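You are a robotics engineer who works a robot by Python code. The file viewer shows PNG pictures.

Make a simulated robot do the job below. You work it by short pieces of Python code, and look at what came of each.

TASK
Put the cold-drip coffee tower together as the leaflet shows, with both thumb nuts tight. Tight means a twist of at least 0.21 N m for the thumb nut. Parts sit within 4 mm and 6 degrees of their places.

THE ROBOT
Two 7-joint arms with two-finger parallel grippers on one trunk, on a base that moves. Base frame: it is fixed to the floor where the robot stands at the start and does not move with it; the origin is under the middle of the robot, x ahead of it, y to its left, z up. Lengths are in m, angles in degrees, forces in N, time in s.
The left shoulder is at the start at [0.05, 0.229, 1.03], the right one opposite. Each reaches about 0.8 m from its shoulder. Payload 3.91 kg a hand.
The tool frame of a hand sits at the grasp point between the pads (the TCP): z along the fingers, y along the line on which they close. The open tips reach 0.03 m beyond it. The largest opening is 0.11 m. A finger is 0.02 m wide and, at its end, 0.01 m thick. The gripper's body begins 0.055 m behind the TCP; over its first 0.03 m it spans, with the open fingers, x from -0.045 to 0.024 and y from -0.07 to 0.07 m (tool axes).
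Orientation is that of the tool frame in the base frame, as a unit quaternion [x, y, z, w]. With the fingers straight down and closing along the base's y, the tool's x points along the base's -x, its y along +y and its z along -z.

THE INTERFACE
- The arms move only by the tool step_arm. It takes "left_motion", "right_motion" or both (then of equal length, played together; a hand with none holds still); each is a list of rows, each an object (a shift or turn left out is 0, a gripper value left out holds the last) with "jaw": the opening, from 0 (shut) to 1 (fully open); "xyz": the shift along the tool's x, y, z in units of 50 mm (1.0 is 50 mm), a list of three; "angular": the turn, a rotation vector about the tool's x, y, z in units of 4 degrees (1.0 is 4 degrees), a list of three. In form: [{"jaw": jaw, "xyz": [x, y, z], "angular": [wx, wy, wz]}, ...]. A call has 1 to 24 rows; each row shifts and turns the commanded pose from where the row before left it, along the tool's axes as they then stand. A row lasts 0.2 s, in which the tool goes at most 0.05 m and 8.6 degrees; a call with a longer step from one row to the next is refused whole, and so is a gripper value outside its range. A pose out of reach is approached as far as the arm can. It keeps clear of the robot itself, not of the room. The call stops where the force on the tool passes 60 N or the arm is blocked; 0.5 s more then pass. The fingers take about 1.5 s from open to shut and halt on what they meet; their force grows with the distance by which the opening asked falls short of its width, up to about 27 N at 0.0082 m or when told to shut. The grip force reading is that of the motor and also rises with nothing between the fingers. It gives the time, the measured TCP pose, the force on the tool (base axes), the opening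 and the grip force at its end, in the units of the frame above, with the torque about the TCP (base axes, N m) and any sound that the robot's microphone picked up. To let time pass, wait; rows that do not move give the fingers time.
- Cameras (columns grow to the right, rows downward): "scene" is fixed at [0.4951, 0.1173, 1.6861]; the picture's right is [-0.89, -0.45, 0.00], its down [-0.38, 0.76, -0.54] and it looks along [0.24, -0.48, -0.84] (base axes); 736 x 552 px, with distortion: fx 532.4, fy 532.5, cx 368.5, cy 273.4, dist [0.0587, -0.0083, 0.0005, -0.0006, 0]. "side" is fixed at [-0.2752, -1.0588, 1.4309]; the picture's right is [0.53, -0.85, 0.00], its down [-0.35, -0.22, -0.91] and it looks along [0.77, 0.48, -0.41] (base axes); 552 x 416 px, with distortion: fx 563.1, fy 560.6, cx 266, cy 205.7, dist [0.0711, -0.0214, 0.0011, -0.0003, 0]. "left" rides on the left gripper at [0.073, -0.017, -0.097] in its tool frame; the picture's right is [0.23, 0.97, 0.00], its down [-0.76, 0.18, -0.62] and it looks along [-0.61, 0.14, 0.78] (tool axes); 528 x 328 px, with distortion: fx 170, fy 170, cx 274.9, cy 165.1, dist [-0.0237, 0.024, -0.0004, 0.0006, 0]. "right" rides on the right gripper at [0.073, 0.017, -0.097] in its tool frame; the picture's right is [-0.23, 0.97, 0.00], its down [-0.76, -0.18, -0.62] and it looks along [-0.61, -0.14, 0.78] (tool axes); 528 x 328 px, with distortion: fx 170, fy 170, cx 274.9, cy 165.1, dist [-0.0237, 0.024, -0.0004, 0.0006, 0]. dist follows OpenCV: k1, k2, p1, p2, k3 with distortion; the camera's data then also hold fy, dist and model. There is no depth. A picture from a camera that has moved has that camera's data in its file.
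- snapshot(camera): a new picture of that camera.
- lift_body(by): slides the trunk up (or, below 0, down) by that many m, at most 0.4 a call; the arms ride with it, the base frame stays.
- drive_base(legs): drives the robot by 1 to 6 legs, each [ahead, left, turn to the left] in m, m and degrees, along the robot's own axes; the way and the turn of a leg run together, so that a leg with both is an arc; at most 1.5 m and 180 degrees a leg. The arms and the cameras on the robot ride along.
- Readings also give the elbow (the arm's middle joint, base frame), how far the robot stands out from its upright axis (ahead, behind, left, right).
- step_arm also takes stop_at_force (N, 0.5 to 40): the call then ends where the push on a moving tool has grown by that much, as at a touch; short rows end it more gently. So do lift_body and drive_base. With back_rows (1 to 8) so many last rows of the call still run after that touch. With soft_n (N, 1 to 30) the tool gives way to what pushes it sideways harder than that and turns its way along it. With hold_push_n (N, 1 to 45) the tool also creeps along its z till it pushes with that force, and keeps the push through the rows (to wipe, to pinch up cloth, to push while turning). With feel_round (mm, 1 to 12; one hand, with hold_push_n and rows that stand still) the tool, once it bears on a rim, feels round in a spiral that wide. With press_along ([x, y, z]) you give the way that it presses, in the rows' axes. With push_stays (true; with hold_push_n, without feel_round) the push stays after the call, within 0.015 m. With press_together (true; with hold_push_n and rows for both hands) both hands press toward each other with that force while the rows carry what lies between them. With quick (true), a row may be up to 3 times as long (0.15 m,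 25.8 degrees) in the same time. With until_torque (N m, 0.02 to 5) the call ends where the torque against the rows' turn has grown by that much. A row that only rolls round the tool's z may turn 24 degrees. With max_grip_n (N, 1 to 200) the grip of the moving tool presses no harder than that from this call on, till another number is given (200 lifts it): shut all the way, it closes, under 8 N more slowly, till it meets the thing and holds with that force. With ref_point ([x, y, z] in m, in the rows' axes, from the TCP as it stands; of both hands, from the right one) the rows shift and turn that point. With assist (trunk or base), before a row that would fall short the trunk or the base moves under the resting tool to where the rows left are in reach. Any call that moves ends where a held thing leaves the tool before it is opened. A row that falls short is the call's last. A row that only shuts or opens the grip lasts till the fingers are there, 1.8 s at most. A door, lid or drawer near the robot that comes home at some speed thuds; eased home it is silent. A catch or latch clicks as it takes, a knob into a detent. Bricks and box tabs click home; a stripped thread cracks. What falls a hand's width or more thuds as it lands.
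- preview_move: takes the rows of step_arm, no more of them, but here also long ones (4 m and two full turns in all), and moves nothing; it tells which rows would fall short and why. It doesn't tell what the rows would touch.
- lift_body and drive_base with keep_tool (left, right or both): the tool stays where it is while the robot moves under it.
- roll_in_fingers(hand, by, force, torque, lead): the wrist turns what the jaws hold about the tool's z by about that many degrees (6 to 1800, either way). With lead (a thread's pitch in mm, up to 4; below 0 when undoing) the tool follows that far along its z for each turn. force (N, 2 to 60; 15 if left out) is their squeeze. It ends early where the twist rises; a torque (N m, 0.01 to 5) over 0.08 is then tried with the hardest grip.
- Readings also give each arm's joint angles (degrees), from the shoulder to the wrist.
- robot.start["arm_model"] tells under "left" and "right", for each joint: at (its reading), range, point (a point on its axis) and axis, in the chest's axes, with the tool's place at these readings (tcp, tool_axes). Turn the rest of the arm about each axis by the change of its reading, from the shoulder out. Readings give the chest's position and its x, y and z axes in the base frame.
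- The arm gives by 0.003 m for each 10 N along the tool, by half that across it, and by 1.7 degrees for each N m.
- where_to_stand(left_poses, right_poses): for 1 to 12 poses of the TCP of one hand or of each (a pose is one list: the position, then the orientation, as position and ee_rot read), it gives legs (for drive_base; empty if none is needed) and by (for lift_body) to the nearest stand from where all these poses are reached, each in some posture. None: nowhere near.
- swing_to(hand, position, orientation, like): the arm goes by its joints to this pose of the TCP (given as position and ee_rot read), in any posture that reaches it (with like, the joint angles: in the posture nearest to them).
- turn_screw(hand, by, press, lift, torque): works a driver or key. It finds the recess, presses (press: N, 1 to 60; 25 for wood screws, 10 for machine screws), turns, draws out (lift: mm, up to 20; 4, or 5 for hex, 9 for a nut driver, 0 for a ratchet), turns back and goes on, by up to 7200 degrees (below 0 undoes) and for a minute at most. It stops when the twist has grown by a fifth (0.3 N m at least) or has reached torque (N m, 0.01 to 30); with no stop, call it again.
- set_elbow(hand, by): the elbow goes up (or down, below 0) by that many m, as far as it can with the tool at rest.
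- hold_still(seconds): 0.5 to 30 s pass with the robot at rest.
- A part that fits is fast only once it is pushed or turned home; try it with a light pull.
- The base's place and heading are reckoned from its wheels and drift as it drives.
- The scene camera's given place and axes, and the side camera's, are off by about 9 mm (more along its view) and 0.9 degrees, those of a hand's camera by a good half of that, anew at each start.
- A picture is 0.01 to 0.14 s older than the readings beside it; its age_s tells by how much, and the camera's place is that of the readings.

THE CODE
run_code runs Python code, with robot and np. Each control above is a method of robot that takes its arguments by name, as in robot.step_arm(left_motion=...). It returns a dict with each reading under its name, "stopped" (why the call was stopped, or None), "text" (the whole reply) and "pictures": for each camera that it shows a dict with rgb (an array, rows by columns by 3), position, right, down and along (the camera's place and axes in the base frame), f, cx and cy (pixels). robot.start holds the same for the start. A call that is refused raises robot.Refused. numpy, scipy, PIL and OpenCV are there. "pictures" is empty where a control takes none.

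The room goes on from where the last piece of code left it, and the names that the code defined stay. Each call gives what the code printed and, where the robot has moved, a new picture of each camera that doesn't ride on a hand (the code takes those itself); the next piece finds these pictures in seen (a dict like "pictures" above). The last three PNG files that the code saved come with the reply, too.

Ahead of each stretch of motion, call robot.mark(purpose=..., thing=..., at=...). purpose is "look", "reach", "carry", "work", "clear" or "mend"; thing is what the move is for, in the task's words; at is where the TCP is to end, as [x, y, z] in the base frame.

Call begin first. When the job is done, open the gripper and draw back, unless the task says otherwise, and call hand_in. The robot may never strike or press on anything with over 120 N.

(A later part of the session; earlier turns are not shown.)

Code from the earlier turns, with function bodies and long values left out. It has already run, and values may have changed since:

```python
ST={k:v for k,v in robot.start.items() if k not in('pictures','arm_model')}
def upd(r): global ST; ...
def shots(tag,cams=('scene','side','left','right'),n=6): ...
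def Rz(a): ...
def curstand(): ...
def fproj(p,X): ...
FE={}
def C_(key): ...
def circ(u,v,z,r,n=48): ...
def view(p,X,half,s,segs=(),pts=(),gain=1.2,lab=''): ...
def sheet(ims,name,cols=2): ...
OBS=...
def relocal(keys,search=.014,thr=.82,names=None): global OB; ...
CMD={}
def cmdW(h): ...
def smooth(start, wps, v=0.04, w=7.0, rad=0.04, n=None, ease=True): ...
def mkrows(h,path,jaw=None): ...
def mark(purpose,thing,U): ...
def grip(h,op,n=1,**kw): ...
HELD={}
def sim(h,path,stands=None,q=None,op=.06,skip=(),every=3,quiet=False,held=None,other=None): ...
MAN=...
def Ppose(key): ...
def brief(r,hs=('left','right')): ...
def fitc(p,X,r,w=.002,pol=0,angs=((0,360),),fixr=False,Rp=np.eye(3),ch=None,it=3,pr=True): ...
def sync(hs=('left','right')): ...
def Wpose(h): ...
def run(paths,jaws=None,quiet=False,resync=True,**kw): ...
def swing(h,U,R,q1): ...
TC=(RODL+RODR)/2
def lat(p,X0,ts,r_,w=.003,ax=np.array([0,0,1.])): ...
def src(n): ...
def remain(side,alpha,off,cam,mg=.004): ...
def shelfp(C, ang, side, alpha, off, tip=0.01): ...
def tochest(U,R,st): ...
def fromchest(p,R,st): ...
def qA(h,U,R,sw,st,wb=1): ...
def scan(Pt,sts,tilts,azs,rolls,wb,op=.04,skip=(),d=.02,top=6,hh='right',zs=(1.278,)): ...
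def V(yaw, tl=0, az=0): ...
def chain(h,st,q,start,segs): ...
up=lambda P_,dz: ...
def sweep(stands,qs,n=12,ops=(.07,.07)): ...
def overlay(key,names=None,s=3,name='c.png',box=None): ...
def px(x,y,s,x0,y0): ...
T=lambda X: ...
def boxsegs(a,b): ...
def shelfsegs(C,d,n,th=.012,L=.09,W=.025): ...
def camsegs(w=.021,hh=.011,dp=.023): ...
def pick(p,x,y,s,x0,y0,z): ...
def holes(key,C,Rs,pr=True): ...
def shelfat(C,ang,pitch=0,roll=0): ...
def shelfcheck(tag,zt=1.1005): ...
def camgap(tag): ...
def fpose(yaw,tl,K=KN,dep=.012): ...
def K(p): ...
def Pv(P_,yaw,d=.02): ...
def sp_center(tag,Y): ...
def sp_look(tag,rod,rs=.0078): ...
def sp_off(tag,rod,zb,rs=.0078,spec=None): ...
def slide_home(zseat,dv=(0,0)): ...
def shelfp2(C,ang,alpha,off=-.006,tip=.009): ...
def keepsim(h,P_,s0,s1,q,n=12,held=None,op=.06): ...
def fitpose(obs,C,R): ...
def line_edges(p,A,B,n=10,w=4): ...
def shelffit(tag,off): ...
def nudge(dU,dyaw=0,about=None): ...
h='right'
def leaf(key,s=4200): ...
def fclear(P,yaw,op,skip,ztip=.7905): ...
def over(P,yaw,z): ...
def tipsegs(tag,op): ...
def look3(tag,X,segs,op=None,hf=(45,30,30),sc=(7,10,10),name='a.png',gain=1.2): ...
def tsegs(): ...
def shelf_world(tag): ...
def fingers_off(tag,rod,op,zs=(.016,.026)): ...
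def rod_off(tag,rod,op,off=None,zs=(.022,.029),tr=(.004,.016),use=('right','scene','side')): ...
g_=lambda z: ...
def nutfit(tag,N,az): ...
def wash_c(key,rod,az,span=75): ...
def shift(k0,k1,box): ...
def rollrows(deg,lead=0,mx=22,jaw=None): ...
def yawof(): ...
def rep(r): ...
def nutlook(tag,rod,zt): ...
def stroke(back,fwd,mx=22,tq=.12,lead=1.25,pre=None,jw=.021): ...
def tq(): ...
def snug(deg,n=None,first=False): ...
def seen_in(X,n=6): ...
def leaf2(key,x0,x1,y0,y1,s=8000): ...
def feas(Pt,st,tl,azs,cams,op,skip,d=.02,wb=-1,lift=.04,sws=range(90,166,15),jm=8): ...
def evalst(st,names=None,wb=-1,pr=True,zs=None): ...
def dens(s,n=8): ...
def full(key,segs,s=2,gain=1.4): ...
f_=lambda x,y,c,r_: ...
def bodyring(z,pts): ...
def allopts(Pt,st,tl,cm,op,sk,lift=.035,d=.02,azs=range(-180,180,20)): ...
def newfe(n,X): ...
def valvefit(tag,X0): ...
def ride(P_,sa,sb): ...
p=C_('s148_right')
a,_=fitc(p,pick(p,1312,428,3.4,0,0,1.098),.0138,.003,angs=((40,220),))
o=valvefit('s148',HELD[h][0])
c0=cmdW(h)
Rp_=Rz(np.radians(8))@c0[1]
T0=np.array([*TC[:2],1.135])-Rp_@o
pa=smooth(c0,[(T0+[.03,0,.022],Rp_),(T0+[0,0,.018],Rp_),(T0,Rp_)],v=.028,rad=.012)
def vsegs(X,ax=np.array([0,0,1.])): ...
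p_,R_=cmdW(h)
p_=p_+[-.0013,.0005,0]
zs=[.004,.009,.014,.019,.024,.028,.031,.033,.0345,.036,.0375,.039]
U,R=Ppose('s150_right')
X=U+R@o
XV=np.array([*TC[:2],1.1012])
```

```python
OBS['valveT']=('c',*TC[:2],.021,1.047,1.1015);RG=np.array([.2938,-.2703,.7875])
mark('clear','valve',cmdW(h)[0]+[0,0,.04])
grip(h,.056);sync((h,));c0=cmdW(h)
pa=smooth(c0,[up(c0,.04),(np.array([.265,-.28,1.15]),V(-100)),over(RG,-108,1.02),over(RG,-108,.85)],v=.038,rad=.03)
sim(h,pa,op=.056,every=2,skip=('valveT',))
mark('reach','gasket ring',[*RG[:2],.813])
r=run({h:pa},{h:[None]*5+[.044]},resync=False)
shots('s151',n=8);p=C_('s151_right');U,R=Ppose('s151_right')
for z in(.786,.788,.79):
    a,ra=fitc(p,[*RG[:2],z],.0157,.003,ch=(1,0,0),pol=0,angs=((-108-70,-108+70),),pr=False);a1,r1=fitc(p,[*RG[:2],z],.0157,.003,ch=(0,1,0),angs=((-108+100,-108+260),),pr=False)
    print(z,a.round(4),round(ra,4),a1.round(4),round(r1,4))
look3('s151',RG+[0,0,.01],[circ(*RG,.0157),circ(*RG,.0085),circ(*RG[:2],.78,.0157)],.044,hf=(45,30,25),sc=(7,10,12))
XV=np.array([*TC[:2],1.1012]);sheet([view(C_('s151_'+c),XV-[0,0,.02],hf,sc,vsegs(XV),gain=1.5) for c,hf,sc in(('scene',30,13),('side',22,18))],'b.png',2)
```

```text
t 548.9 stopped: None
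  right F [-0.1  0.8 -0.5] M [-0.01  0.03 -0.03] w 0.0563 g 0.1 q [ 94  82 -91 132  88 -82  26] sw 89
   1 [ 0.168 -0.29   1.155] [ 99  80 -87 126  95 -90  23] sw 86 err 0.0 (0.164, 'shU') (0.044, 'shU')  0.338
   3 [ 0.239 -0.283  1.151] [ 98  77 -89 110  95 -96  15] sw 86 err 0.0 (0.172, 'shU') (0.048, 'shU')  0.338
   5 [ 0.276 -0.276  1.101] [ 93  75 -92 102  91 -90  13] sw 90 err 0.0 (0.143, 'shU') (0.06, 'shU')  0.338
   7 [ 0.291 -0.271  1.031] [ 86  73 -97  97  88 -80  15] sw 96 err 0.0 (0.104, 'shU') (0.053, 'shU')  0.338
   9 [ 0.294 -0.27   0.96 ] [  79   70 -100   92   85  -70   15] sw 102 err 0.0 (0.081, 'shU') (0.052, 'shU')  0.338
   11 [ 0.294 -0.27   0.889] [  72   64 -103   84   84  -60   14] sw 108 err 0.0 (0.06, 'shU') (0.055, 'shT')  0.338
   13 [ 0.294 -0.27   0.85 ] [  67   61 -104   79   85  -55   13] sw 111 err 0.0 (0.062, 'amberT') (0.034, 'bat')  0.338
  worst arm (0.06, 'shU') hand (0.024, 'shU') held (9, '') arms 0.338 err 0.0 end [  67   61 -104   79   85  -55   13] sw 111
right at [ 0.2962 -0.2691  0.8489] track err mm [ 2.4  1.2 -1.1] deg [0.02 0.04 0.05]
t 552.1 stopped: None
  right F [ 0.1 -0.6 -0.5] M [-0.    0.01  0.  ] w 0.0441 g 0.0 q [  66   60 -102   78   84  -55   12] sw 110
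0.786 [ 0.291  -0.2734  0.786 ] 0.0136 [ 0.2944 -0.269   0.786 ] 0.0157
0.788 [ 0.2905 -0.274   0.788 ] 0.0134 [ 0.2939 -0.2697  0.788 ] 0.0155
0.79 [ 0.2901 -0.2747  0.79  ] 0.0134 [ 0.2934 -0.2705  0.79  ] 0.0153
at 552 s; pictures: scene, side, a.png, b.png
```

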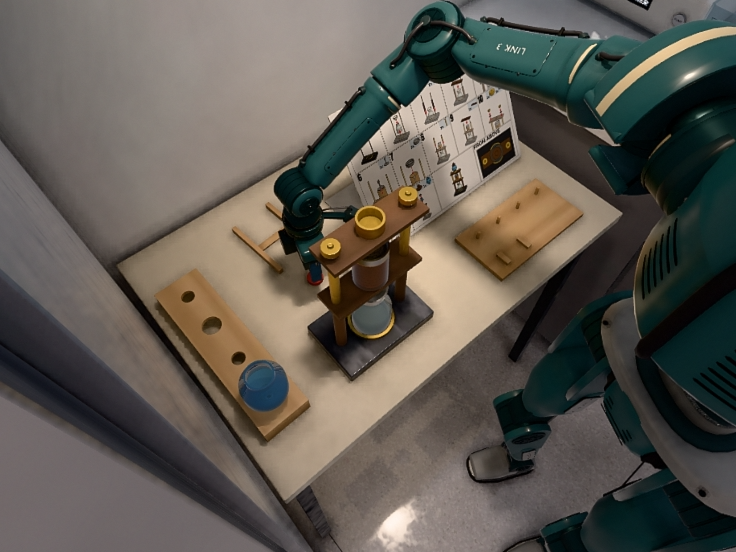

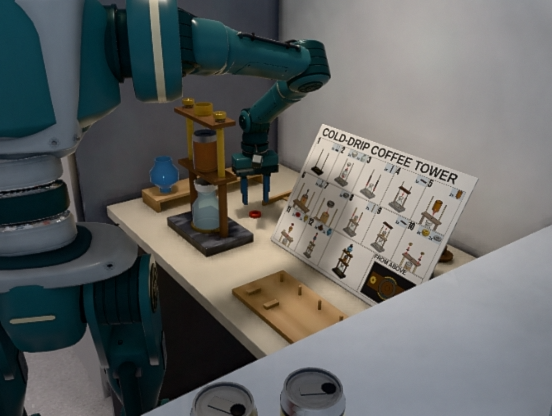

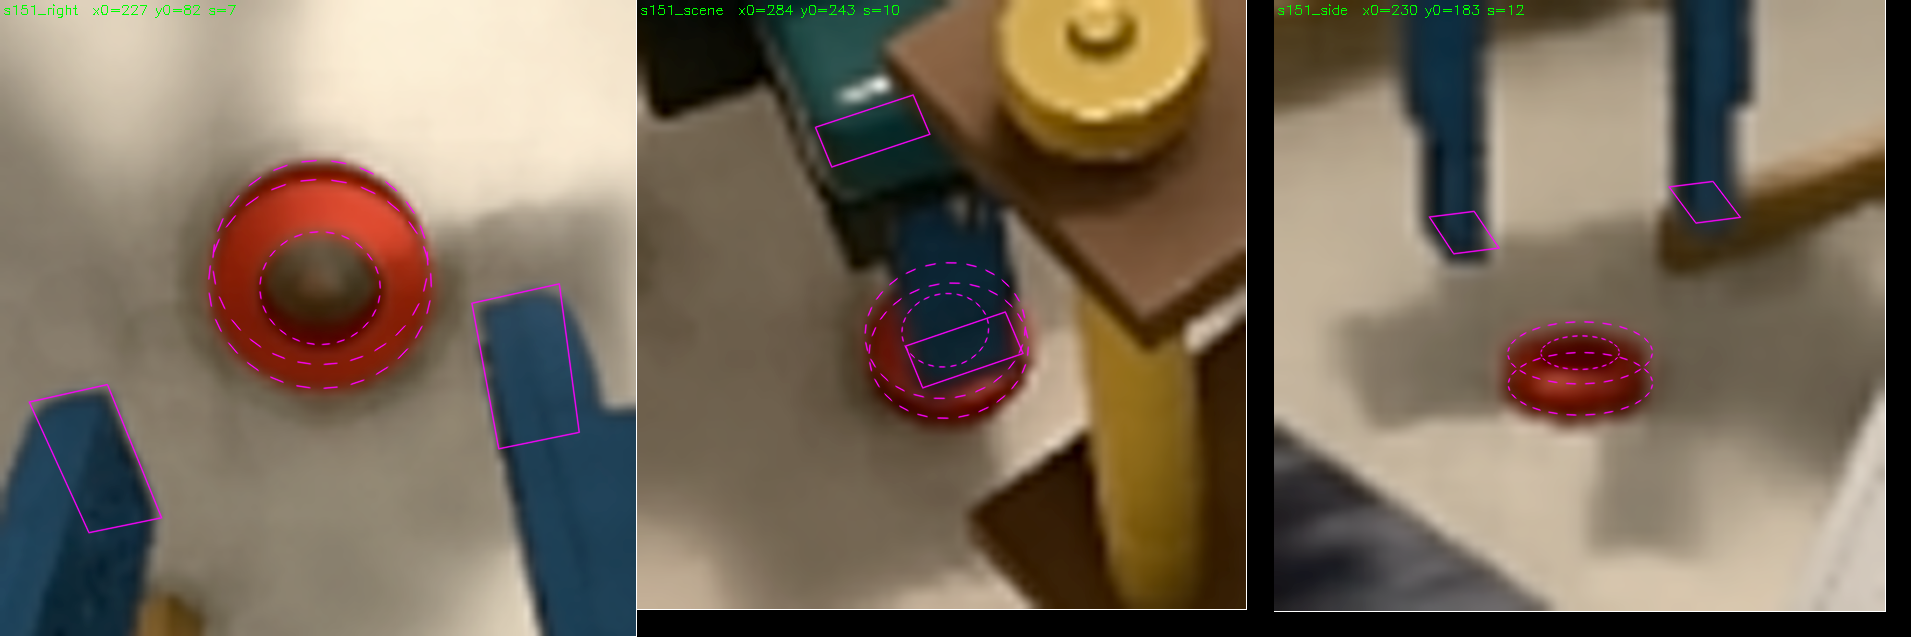

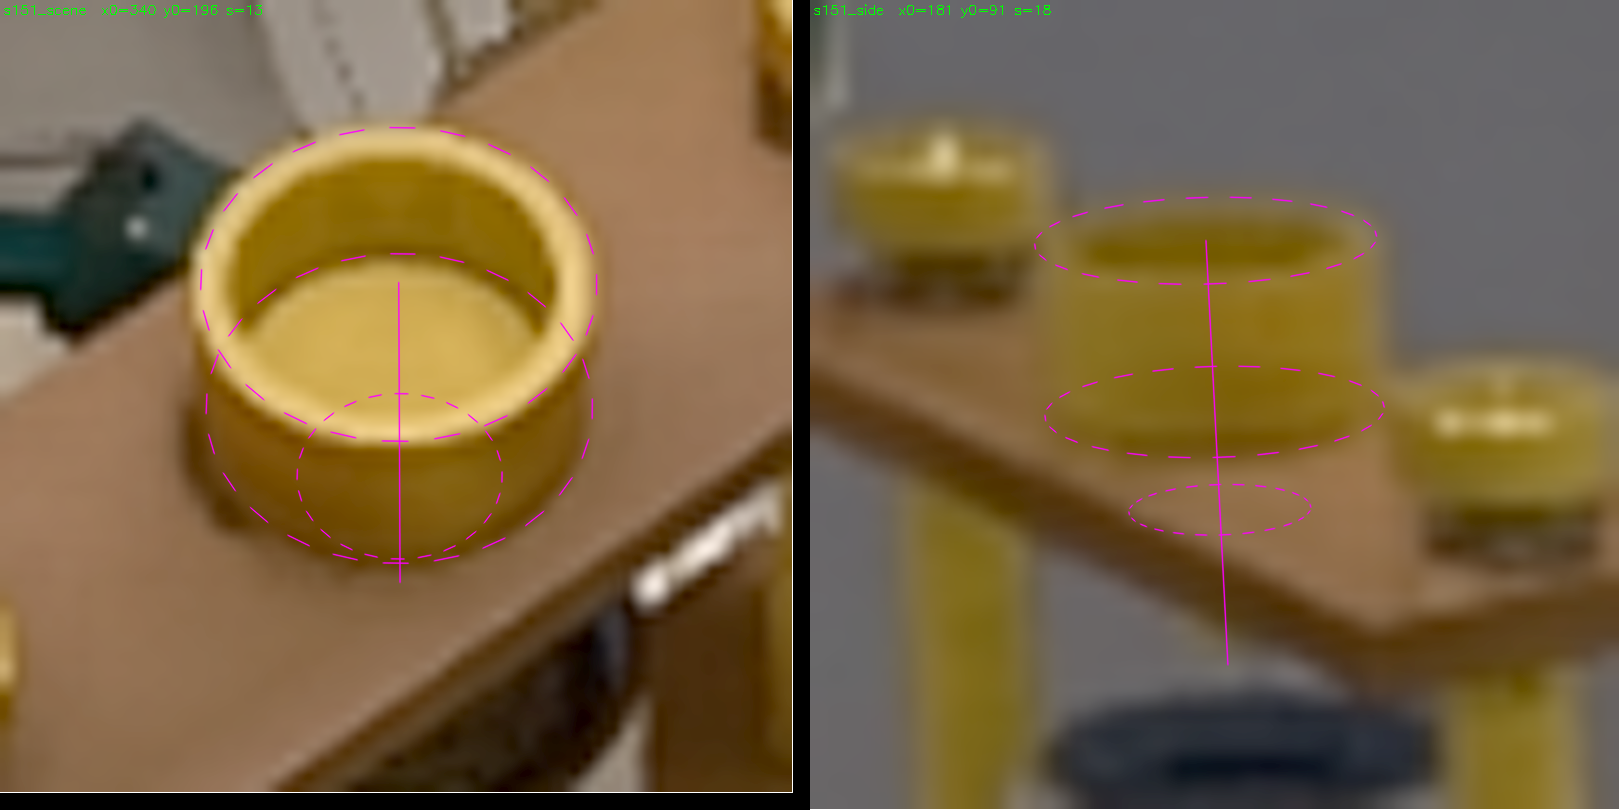

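```python
c0=cmdW(h);D=np.array([.2939,-.2698,.8141])-U;T_=(c0[0]+D,c0[1])
r=run({h:smooth(c0,[up(T_,.018),T_],v=.013,rad=.004)},resync=False)
shots('s152',n=8);p=C_('s152_right');U,R=Ppose('s152_right')
def ringfit(tag,X0,az,pr=True):
    p=C_(tag+'_right');U,R=Ppose(tag+'_right')
    a1,r1=fitc(p,X0,.0156,.003,ch=(1,-1,0),angs=((az+130,az+230),),fixr=True,pr=False);a2,r2=fitc(p,a1,.0085,.0015,ch=(1,0,0),pol=1,pr=False)
    print(tag,'far edge',(R.T@(a1-U)*1e3).round(2),'hole',(R.T@(a2-U)*1e3).round(2),round(r2*1e3,2));return a1,a2
a1,a2=ringfit('s152',np.array([U[0],U[1],.7875]),-108)
look3('s152',RG,[circ(*a1,.0156),circ(*a2,.0085),circ(*a1[:2],.7805,.0156)],.044,hf=(36,24,18),sc=(9,13,17))
```

```text
right at [ 0.2922 -0.2701  0.8145] track err mm [ 0.7  0.8 -0.7] deg [ 0.    0.   -0.04]
t 553.4 stopped: None
  right F [-0.5 -0.1  0.2] M [-0.03  0.01  0.  ] w 0.0441 g 0.0 q [  62   57 -102   73   84  -52   11] sw 112
s152 far edge [ 0.56 -0.91 27.  ] hole [ 0.56 -1.07 27.  ] 8.66
at 553 s; pictures: scene, side, a.png
```

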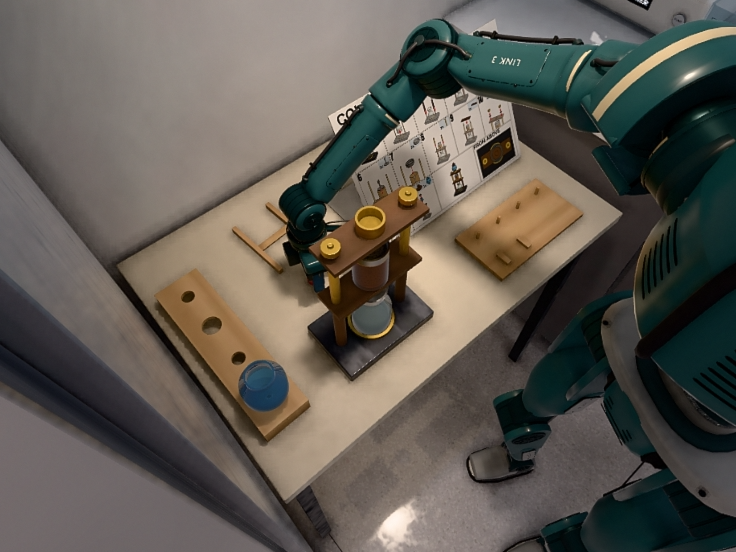

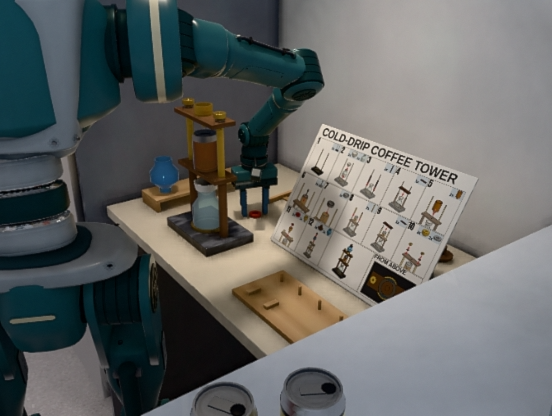

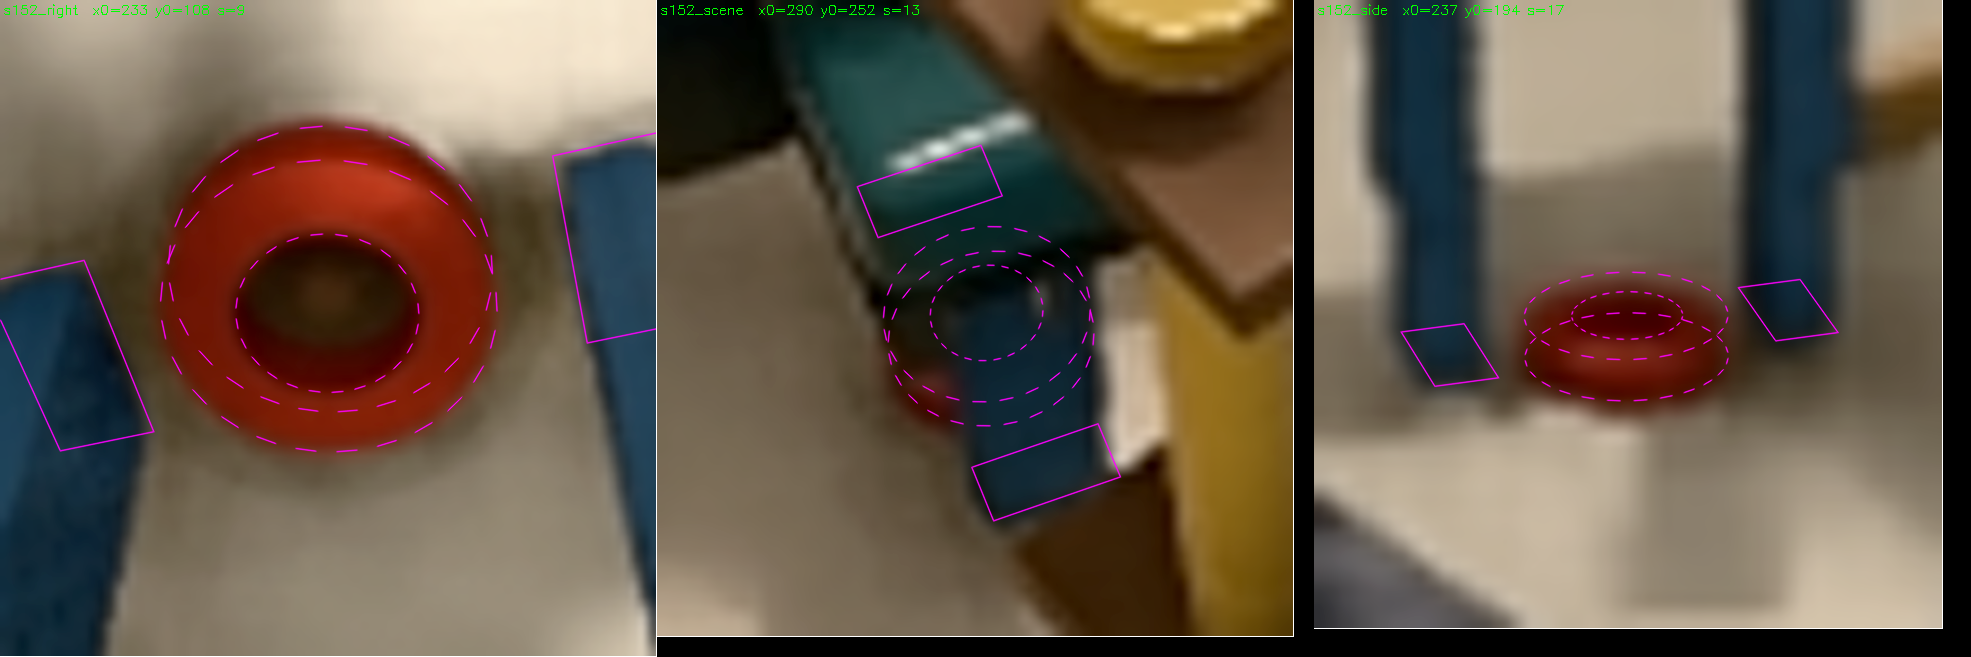

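```python
p_,R_=cmdW(h);dU=-R_[:,1]*.001+R_[:,0]*.0002;dU[2]=-.0012
rows,stt=mkrows(h,[(p_+dU,R_)]);r=upd(robot.step_arm(right_motion=rows+[{'jaw':0}]));CMD[h]=stt[-1];brief(r,(h,))
shots('s153',('right',),n=6);U,R=Ppose('s153_right');a1,a2=ringfit('s153',np.array([U[0],U[1],.7872]),-108)
assert .027<ST['right_gripper_width']<.033
HELD[h]=(np.array([0,0,.0265]),R.copy());c0=cmdW(h)
PT=over(TC,-100,1.1012+.0335+.016)
pa=smooth(c0,[up(c0,.07)],v=.013)
pb=smooth(pa[-1],[over(RG,-108,1.05),(np.array([.26,-.277,1.165]),V(-104)),up(PT,.014),PT],v=.034,rad=.03)
sim(h,pb,op=.031,every=3)
mark('carry','gasket ring',PT[0]-[0,0,.018])
r=run({h:pa[:-1]+pb},resync=False)
shots('s154',n=10);U,R=Ppose('s154_right');X=U+R@HELD[h][0];print((X[:2]-TC[:2])*1e3,X[2])
a1,a2=ringfit('s154',X,-100)
look3('s154',XV+[0,0,.008],[circ(*XV,.0208),circ(*XV,.0172),circ(*X,.0156),circ(*(X-[0,0,.007]),.0156)],ST['right_gripper_width'],hf=(40,27,20),sc=(8,11,15),gain=1.5)
```

```text
t 554.3 stopped: None
  right F [0.1 1.5 0. ] M [ 0.03  0.03 -0.04] w 0.0294 g 26.8 q [  62   57 -102   73   85  -52   11] sw 112
s153 far edge [-0.38  0.08 26.51] hole [-0.35  0.04 26.51] 8.72
   2 [ 0.293 -0.271  0.966] [ 78  70 -98  92  85 -71  15] sw 101 err 0.0 (0.081, 'shU') (0.051, 'shU')  0.338
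   5 [ 0.29  -0.271  1.062] [ 88  74 -93  98  89 -85  15] sw 93 err 0.0 (0.115, 'valveT') (0.063, 'shU')  0.338
   8 [ 0.262 -0.276  1.153] [ 97  74 -88 103  94 -99  17] sw 86 err 0.0 (0.183, 'shU') (0.073, 'valveT')  0.338
   11 [ 0.17  -0.287  1.165] [ 100   73  -87  120   99 -100   32] sw 86 err 0.0 (0.176, 'shU') (0.033, 'valveT')  0.338
   13 [ 0.145 -0.289  1.151] [ 99  73 -88 124  98 -97  36] sw 87 err 0.0 (0.162, 'shU') (0.019, 'valveT')  0.338
  worst arm (0.059, 'shU') hand (0.019, 'valveT') held (9, '') arms 0.338 err 0.0 end [ 99  73 -88 124  98 -97  36] sw 87
right at [ 0.145  -0.2877  1.1491] track err mm [ 0.1  1.5 -1.6] deg [-0.44 -0.11 -0.23]
t 558.7 stopped: None
  right F [-1.2 -0.1 -0.5] M [ 0.01 -0.02  0.  ] w 0.0294 g 26.9 q [ 96  72 -86 124  97 -98  37] sw 87
[0.1925 1.3405] 1.1226337115834724
s154 far edge [-0.42  0.43 26.5 ] hole [-0.31 -0.03 26.5 ] 8.73
at 559 s; pictures: scene, side, a.png
```

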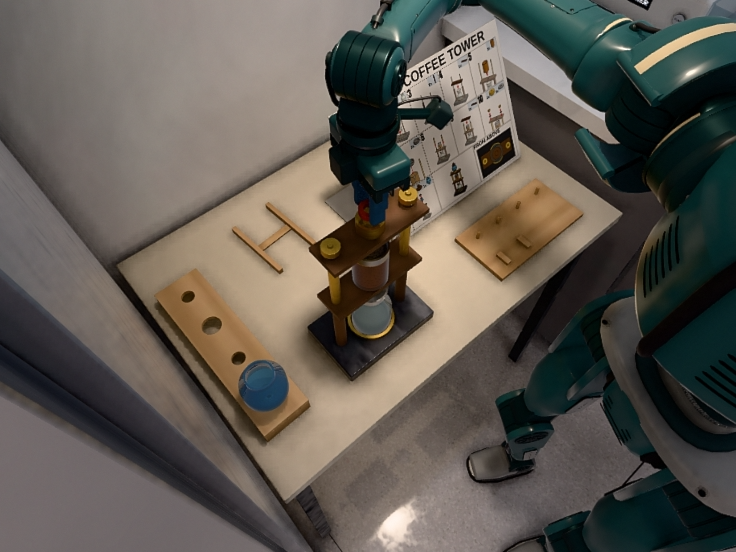

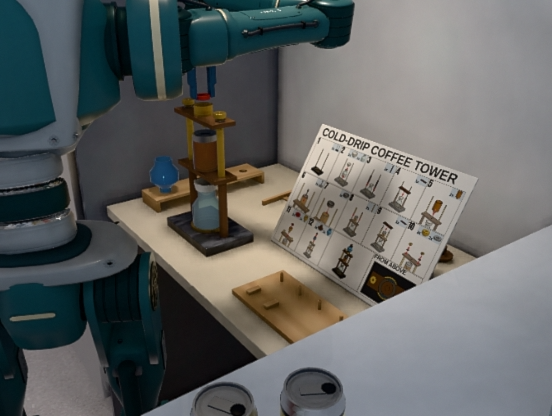

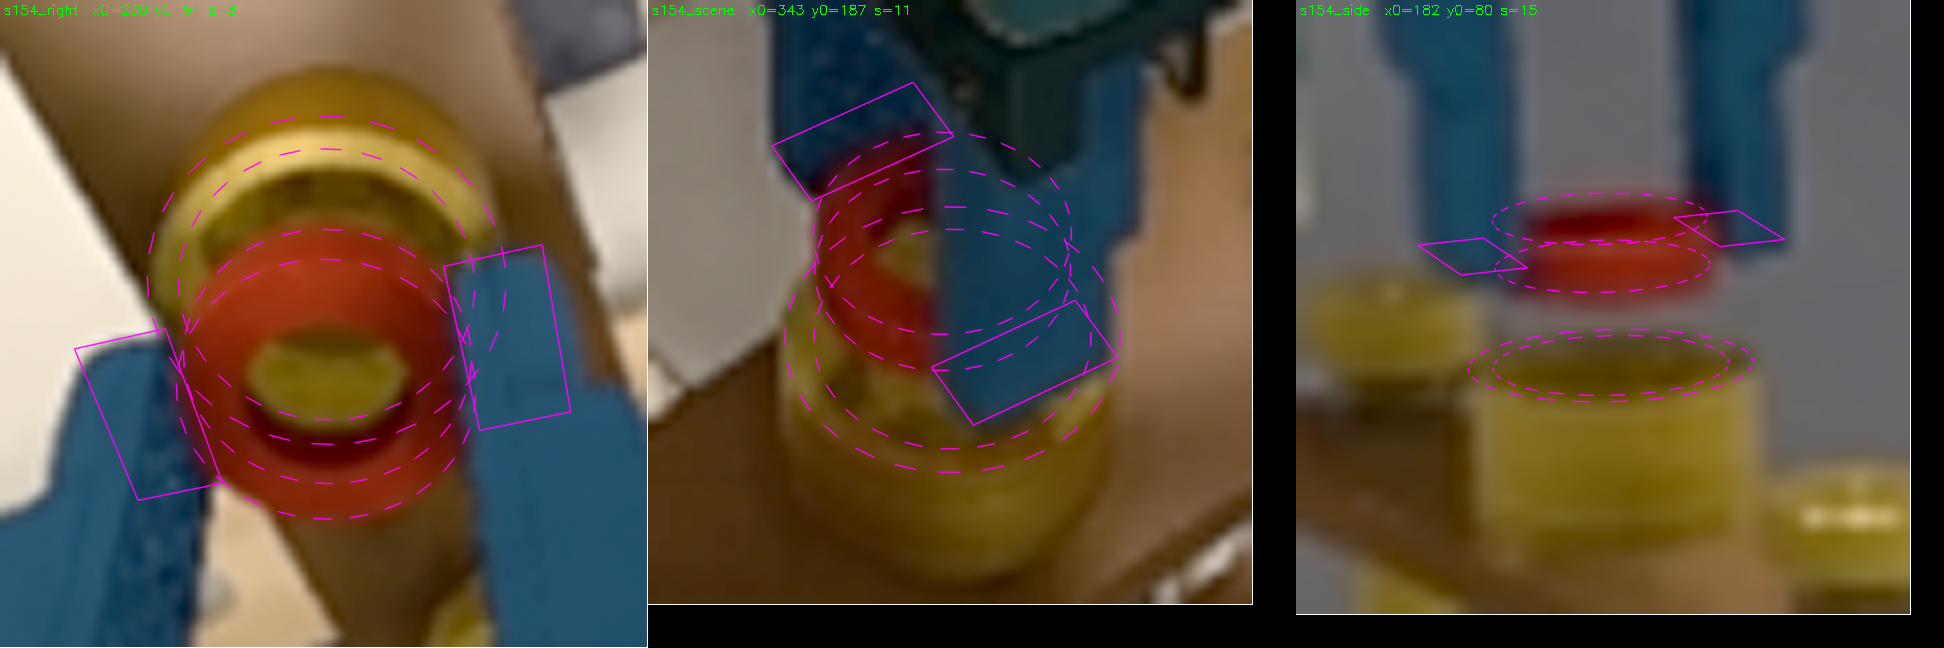

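```python
import inspect
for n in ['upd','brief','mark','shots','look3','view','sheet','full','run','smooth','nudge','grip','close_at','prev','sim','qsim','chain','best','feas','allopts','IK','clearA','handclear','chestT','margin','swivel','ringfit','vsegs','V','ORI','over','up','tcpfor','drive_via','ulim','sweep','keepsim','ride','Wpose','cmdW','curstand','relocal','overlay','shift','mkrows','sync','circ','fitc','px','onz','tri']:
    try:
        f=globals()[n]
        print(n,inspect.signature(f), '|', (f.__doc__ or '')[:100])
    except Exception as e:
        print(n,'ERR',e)
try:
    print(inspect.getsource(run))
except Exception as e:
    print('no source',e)
print(OBS.keys() if hasattr(OBS,'keys') else [o[0] for o in OBS])
brief()
```

```text
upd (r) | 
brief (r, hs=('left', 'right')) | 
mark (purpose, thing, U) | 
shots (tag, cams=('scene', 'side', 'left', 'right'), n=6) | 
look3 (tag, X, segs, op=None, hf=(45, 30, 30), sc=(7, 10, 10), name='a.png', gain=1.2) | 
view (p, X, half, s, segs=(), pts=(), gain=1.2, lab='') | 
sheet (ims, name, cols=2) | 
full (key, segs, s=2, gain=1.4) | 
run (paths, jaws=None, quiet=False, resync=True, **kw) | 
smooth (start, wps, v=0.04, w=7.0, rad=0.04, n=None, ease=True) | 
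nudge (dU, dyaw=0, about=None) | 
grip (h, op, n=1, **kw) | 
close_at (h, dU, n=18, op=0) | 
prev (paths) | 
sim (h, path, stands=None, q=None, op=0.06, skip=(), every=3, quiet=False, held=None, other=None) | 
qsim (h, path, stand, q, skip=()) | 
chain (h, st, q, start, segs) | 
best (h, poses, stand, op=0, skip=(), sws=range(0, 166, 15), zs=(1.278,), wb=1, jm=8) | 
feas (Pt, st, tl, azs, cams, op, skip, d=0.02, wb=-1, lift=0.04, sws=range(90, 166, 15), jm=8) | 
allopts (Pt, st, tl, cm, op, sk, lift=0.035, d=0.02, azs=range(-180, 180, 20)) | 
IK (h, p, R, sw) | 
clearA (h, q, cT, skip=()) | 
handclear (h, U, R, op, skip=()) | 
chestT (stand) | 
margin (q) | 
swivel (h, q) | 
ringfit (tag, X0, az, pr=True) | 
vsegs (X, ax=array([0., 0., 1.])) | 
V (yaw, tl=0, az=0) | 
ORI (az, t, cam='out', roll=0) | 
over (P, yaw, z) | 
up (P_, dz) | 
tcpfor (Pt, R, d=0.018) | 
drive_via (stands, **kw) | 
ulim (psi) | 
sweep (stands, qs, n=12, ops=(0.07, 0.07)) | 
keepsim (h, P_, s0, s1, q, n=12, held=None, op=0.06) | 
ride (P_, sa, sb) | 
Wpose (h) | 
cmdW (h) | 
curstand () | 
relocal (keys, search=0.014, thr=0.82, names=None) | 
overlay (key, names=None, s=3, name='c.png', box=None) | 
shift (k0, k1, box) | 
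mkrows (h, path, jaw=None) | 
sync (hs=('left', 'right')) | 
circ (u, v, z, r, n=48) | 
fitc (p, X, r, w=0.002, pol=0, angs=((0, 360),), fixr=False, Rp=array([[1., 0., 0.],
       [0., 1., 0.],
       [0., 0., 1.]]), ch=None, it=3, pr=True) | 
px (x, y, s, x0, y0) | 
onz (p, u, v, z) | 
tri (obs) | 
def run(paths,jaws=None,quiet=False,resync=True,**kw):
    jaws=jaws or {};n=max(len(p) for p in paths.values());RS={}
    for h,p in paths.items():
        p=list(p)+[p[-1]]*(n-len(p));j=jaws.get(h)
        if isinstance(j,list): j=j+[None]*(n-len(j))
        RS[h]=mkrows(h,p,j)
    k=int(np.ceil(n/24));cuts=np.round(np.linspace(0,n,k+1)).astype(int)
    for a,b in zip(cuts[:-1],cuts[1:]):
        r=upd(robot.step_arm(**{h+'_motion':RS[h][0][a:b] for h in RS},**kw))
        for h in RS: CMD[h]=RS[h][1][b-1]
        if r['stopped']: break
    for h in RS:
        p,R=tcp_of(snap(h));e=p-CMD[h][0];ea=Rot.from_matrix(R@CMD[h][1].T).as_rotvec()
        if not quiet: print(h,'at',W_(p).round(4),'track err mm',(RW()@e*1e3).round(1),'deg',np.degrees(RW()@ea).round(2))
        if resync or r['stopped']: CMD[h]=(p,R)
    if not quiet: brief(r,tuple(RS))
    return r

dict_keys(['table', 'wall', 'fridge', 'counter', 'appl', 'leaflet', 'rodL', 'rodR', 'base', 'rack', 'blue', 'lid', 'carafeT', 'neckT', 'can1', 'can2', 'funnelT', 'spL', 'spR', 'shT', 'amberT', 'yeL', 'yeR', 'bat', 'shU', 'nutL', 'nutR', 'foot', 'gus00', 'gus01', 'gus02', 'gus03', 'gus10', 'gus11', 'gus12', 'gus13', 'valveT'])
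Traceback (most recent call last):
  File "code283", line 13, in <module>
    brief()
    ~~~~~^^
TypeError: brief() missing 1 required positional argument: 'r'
at 559 s; pictures: none, as the robot has not moved
```

```python
shots('s155')
U,R=Wpose('right');print(U,R.round(3))
Xr=U+R[:,2]*0.0265
look3('s155',XV,[circ(*XV,.0208),circ(*XV,.0172),circ(*Xr,.0155)],op=None,name='a.png')
```

```text
[ 0.145  -0.2877  1.1491] [[-0.178 -0.984  0.002]
 [-0.984  0.178 -0.008]
 [ 0.007 -0.003 -1.   ]]
at 559 s; pictures: a.png
```

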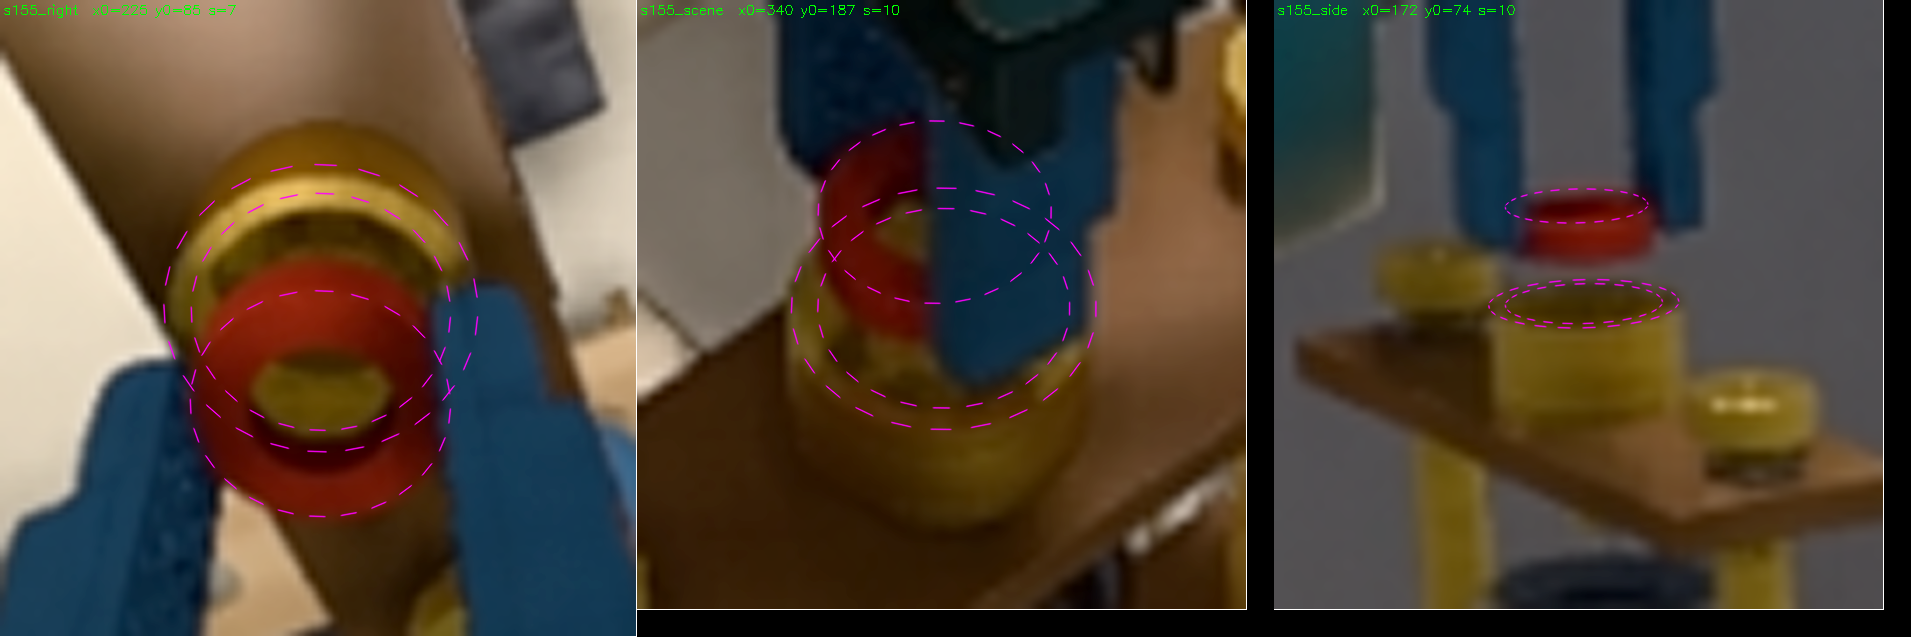

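```python
h='right';sync()
P0=cmdW(h)
Pe=(P0[0]+np.array([-.0005,-.0005,-.0155]),P0[1])
mark('carry','red ring',Pe[0])
path=[(P0[0]+np.array([-.0005,-.0005,-d]),P0[1]) for d in (.003,.006,.0085,.0105,.012,.0133,.0145,.0155)]
r=run({h:path},stop_at_force=3.0)
shots('s156')
U,R=Wpose('right');Xr=U+R[:,2]*0.0265
look3('s156',XV,[circ(*XV,.0208),circ(*XV,.0172)],op=None,name='a.png')
```

```text
right at [ 0.1444 -0.2895  1.1332] track err mm [-0.1 -1.3 -0.5] deg [ 0.02 -0.    0.  ]
t 560.7 stopped: None
  right F [0.5 1.  0.2] M [-0.02 -0.03  0.01] w 0.0294 g 26.8 q [ 94  73 -86 125  95 -96  36] sw 87
at 561 s; pictures: scene, side, a.png
```

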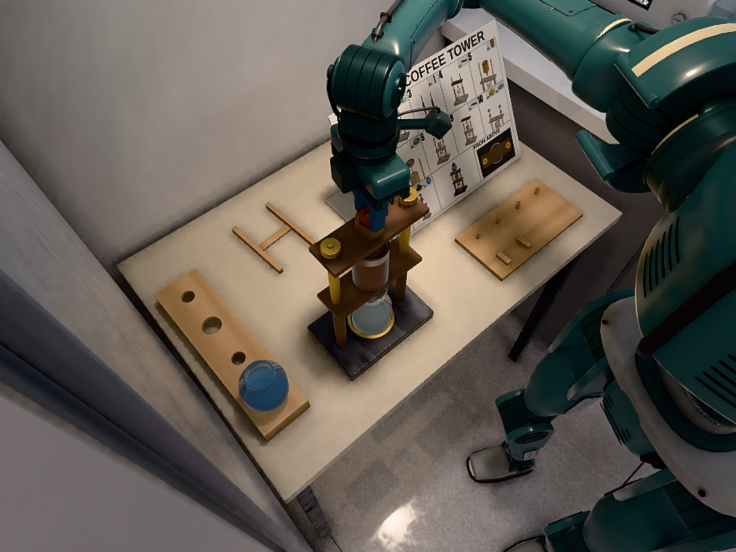

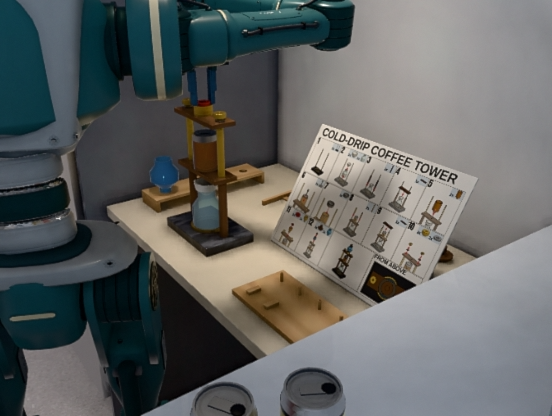

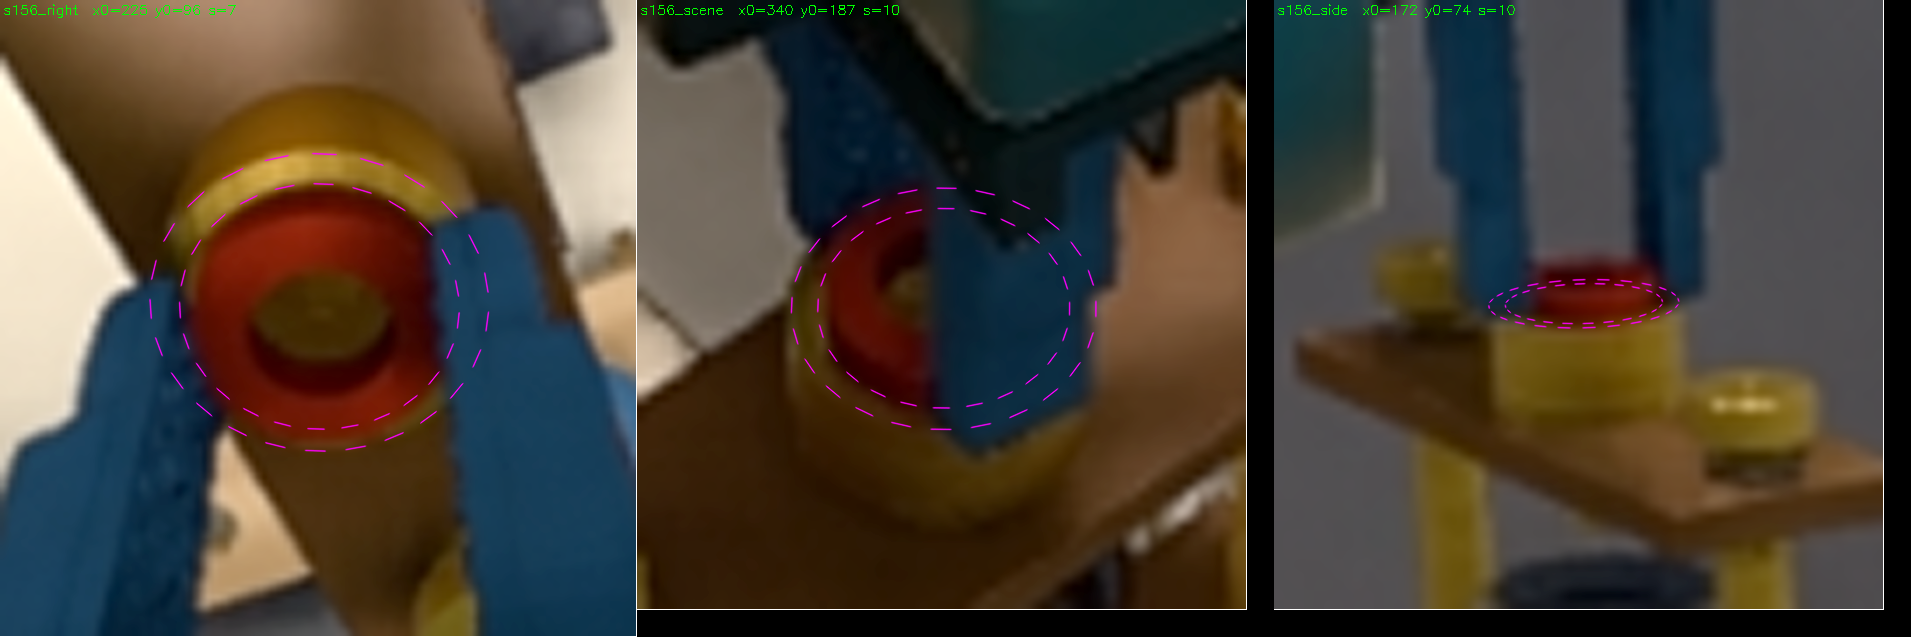

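```python
P0=cmdW(h)
path=[(P0[0]+np.array([0,0,-d]),P0[1]) for d in (.0008,.0016,.0022,.0028,.0034)]
mark('carry','red ring',path[-1][0])
r=run({h:path},stop_at_force=2.5)
shots('s157')
look3('s157',XV,[circ(*XV,.0208),circ(*XV,.0172)],op=None,name='a.png')
```

```text
right at [ 0.1438 -0.2896  1.1347] track err mm [-0.6 -0.2  4.9] deg [0.05 0.07 0.09]
t 561.7 stopped: stopped in row 3 (right hand): the force on the tool changed by as much as was asked; the commanded pose now lies on the row's line, as far along as the tool got
  right F [ 0.9  0.  -0.2] M [-0.01 -0.03 -0.01] w 0.0294 g 27.0 q [ 94  73 -86 125  95 -96  36] sw 87
  > stopped in row 3 (right hand): the force on the tool changed by as much as was asked; the commanded pose now lies on the row's line, as far along as the tool got
at 562 s; pictures: scene, side, a.png
```

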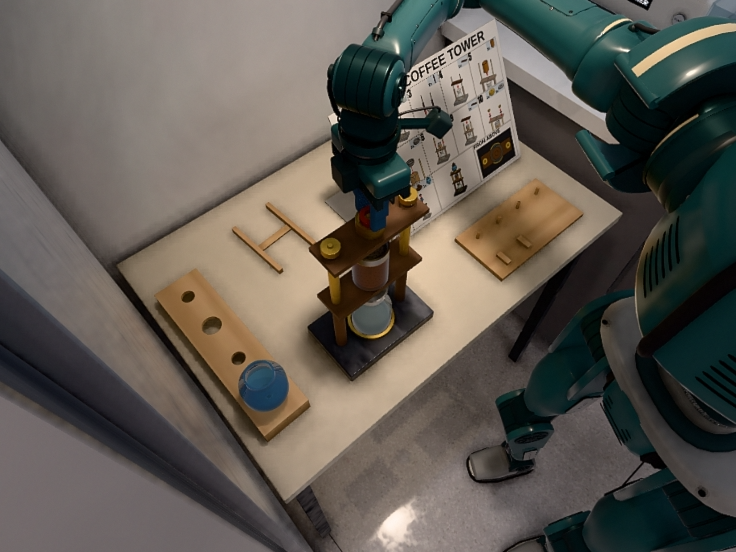

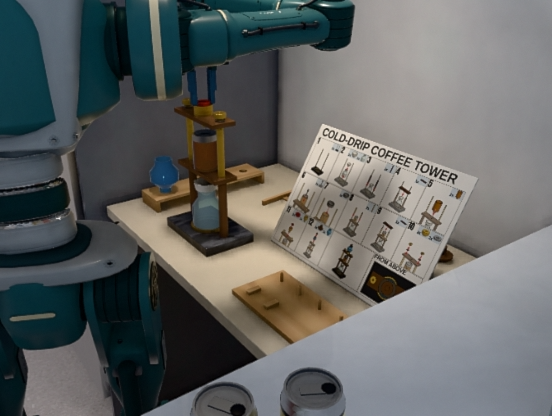

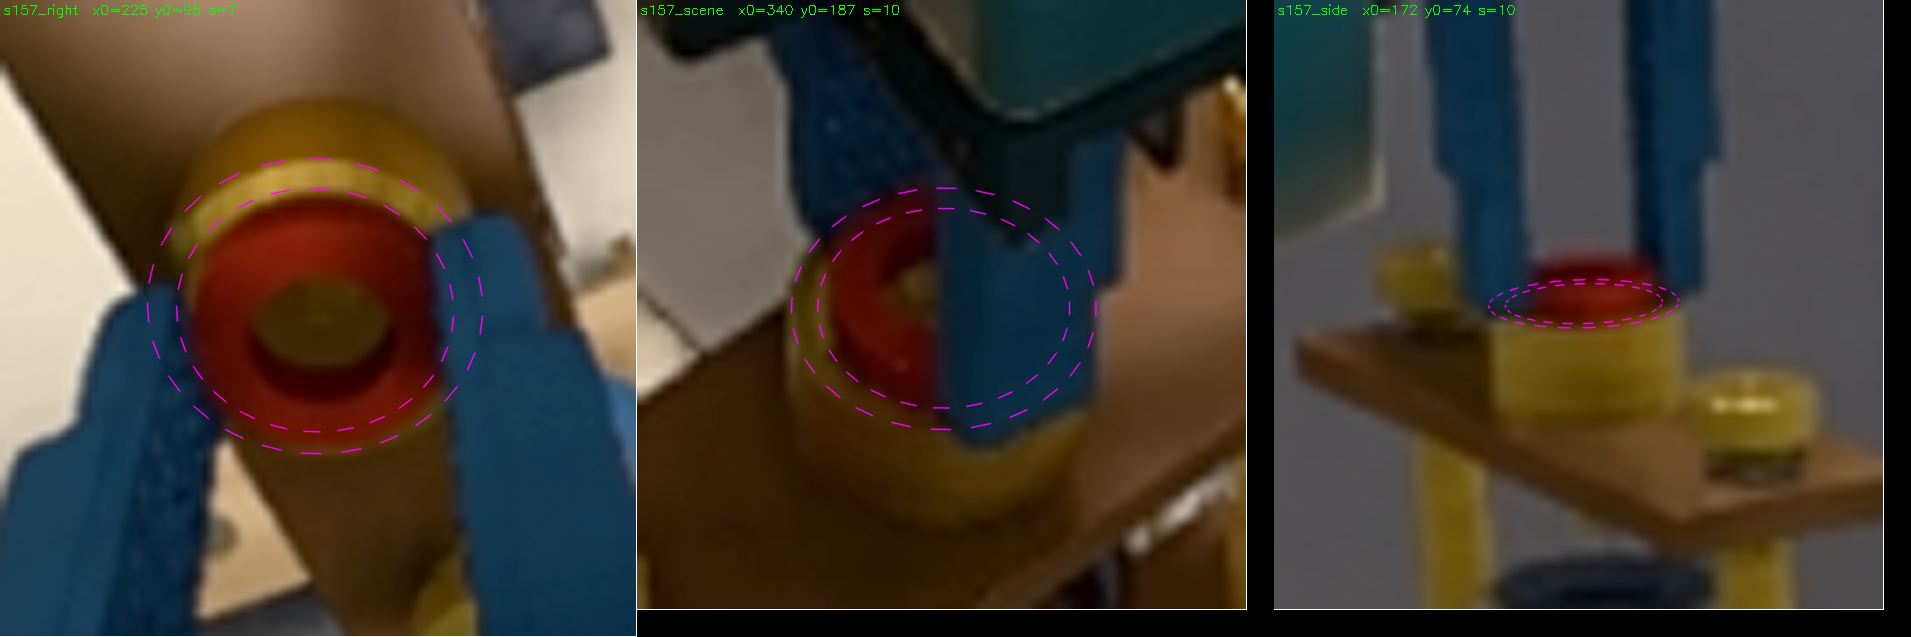

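```python
P0=cmdW(h)
path=[(P0[0]+np.array([.0003,0,-d]),P0[1]) for d in (.001,.0017)]
mark('carry','red ring',path[-1][0])
r=run({h:path},resync=False)
print(ST['right_force'])
mark('clear','red ring',path[-1][0])
r=grip(h,.042)
shots('s158')
look3('s158',XV,[circ(*XV,.0208),circ(*XV,.0172),circ(XV[0],XV[1],1.090,.0155)],op=None,name='a.png')
```

```text
right at [ 0.1439 -0.2903  1.1343] track err mm [-0.2 -0.6  1.3] deg [0.13 0.1  0.  ]
t 563.1 stopped: None
  right F [-1.9  0.5  4.1] M [0.05 0.06 0.02] w 0.029 g 27.1 q [ 94  73 -86 125  95 -95  36] sw 87
[-1.5, 1.2, 4.1]
t 564.8 stopped: None
  right F [-0.3  1.   0.5] M [ 0.04 -0.01  0.01] w 0.0419 g 0.1 q [ 94  73 -86 125  96 -96  36] sw 87
at 565 s; pictures: scene, side, a.png
```

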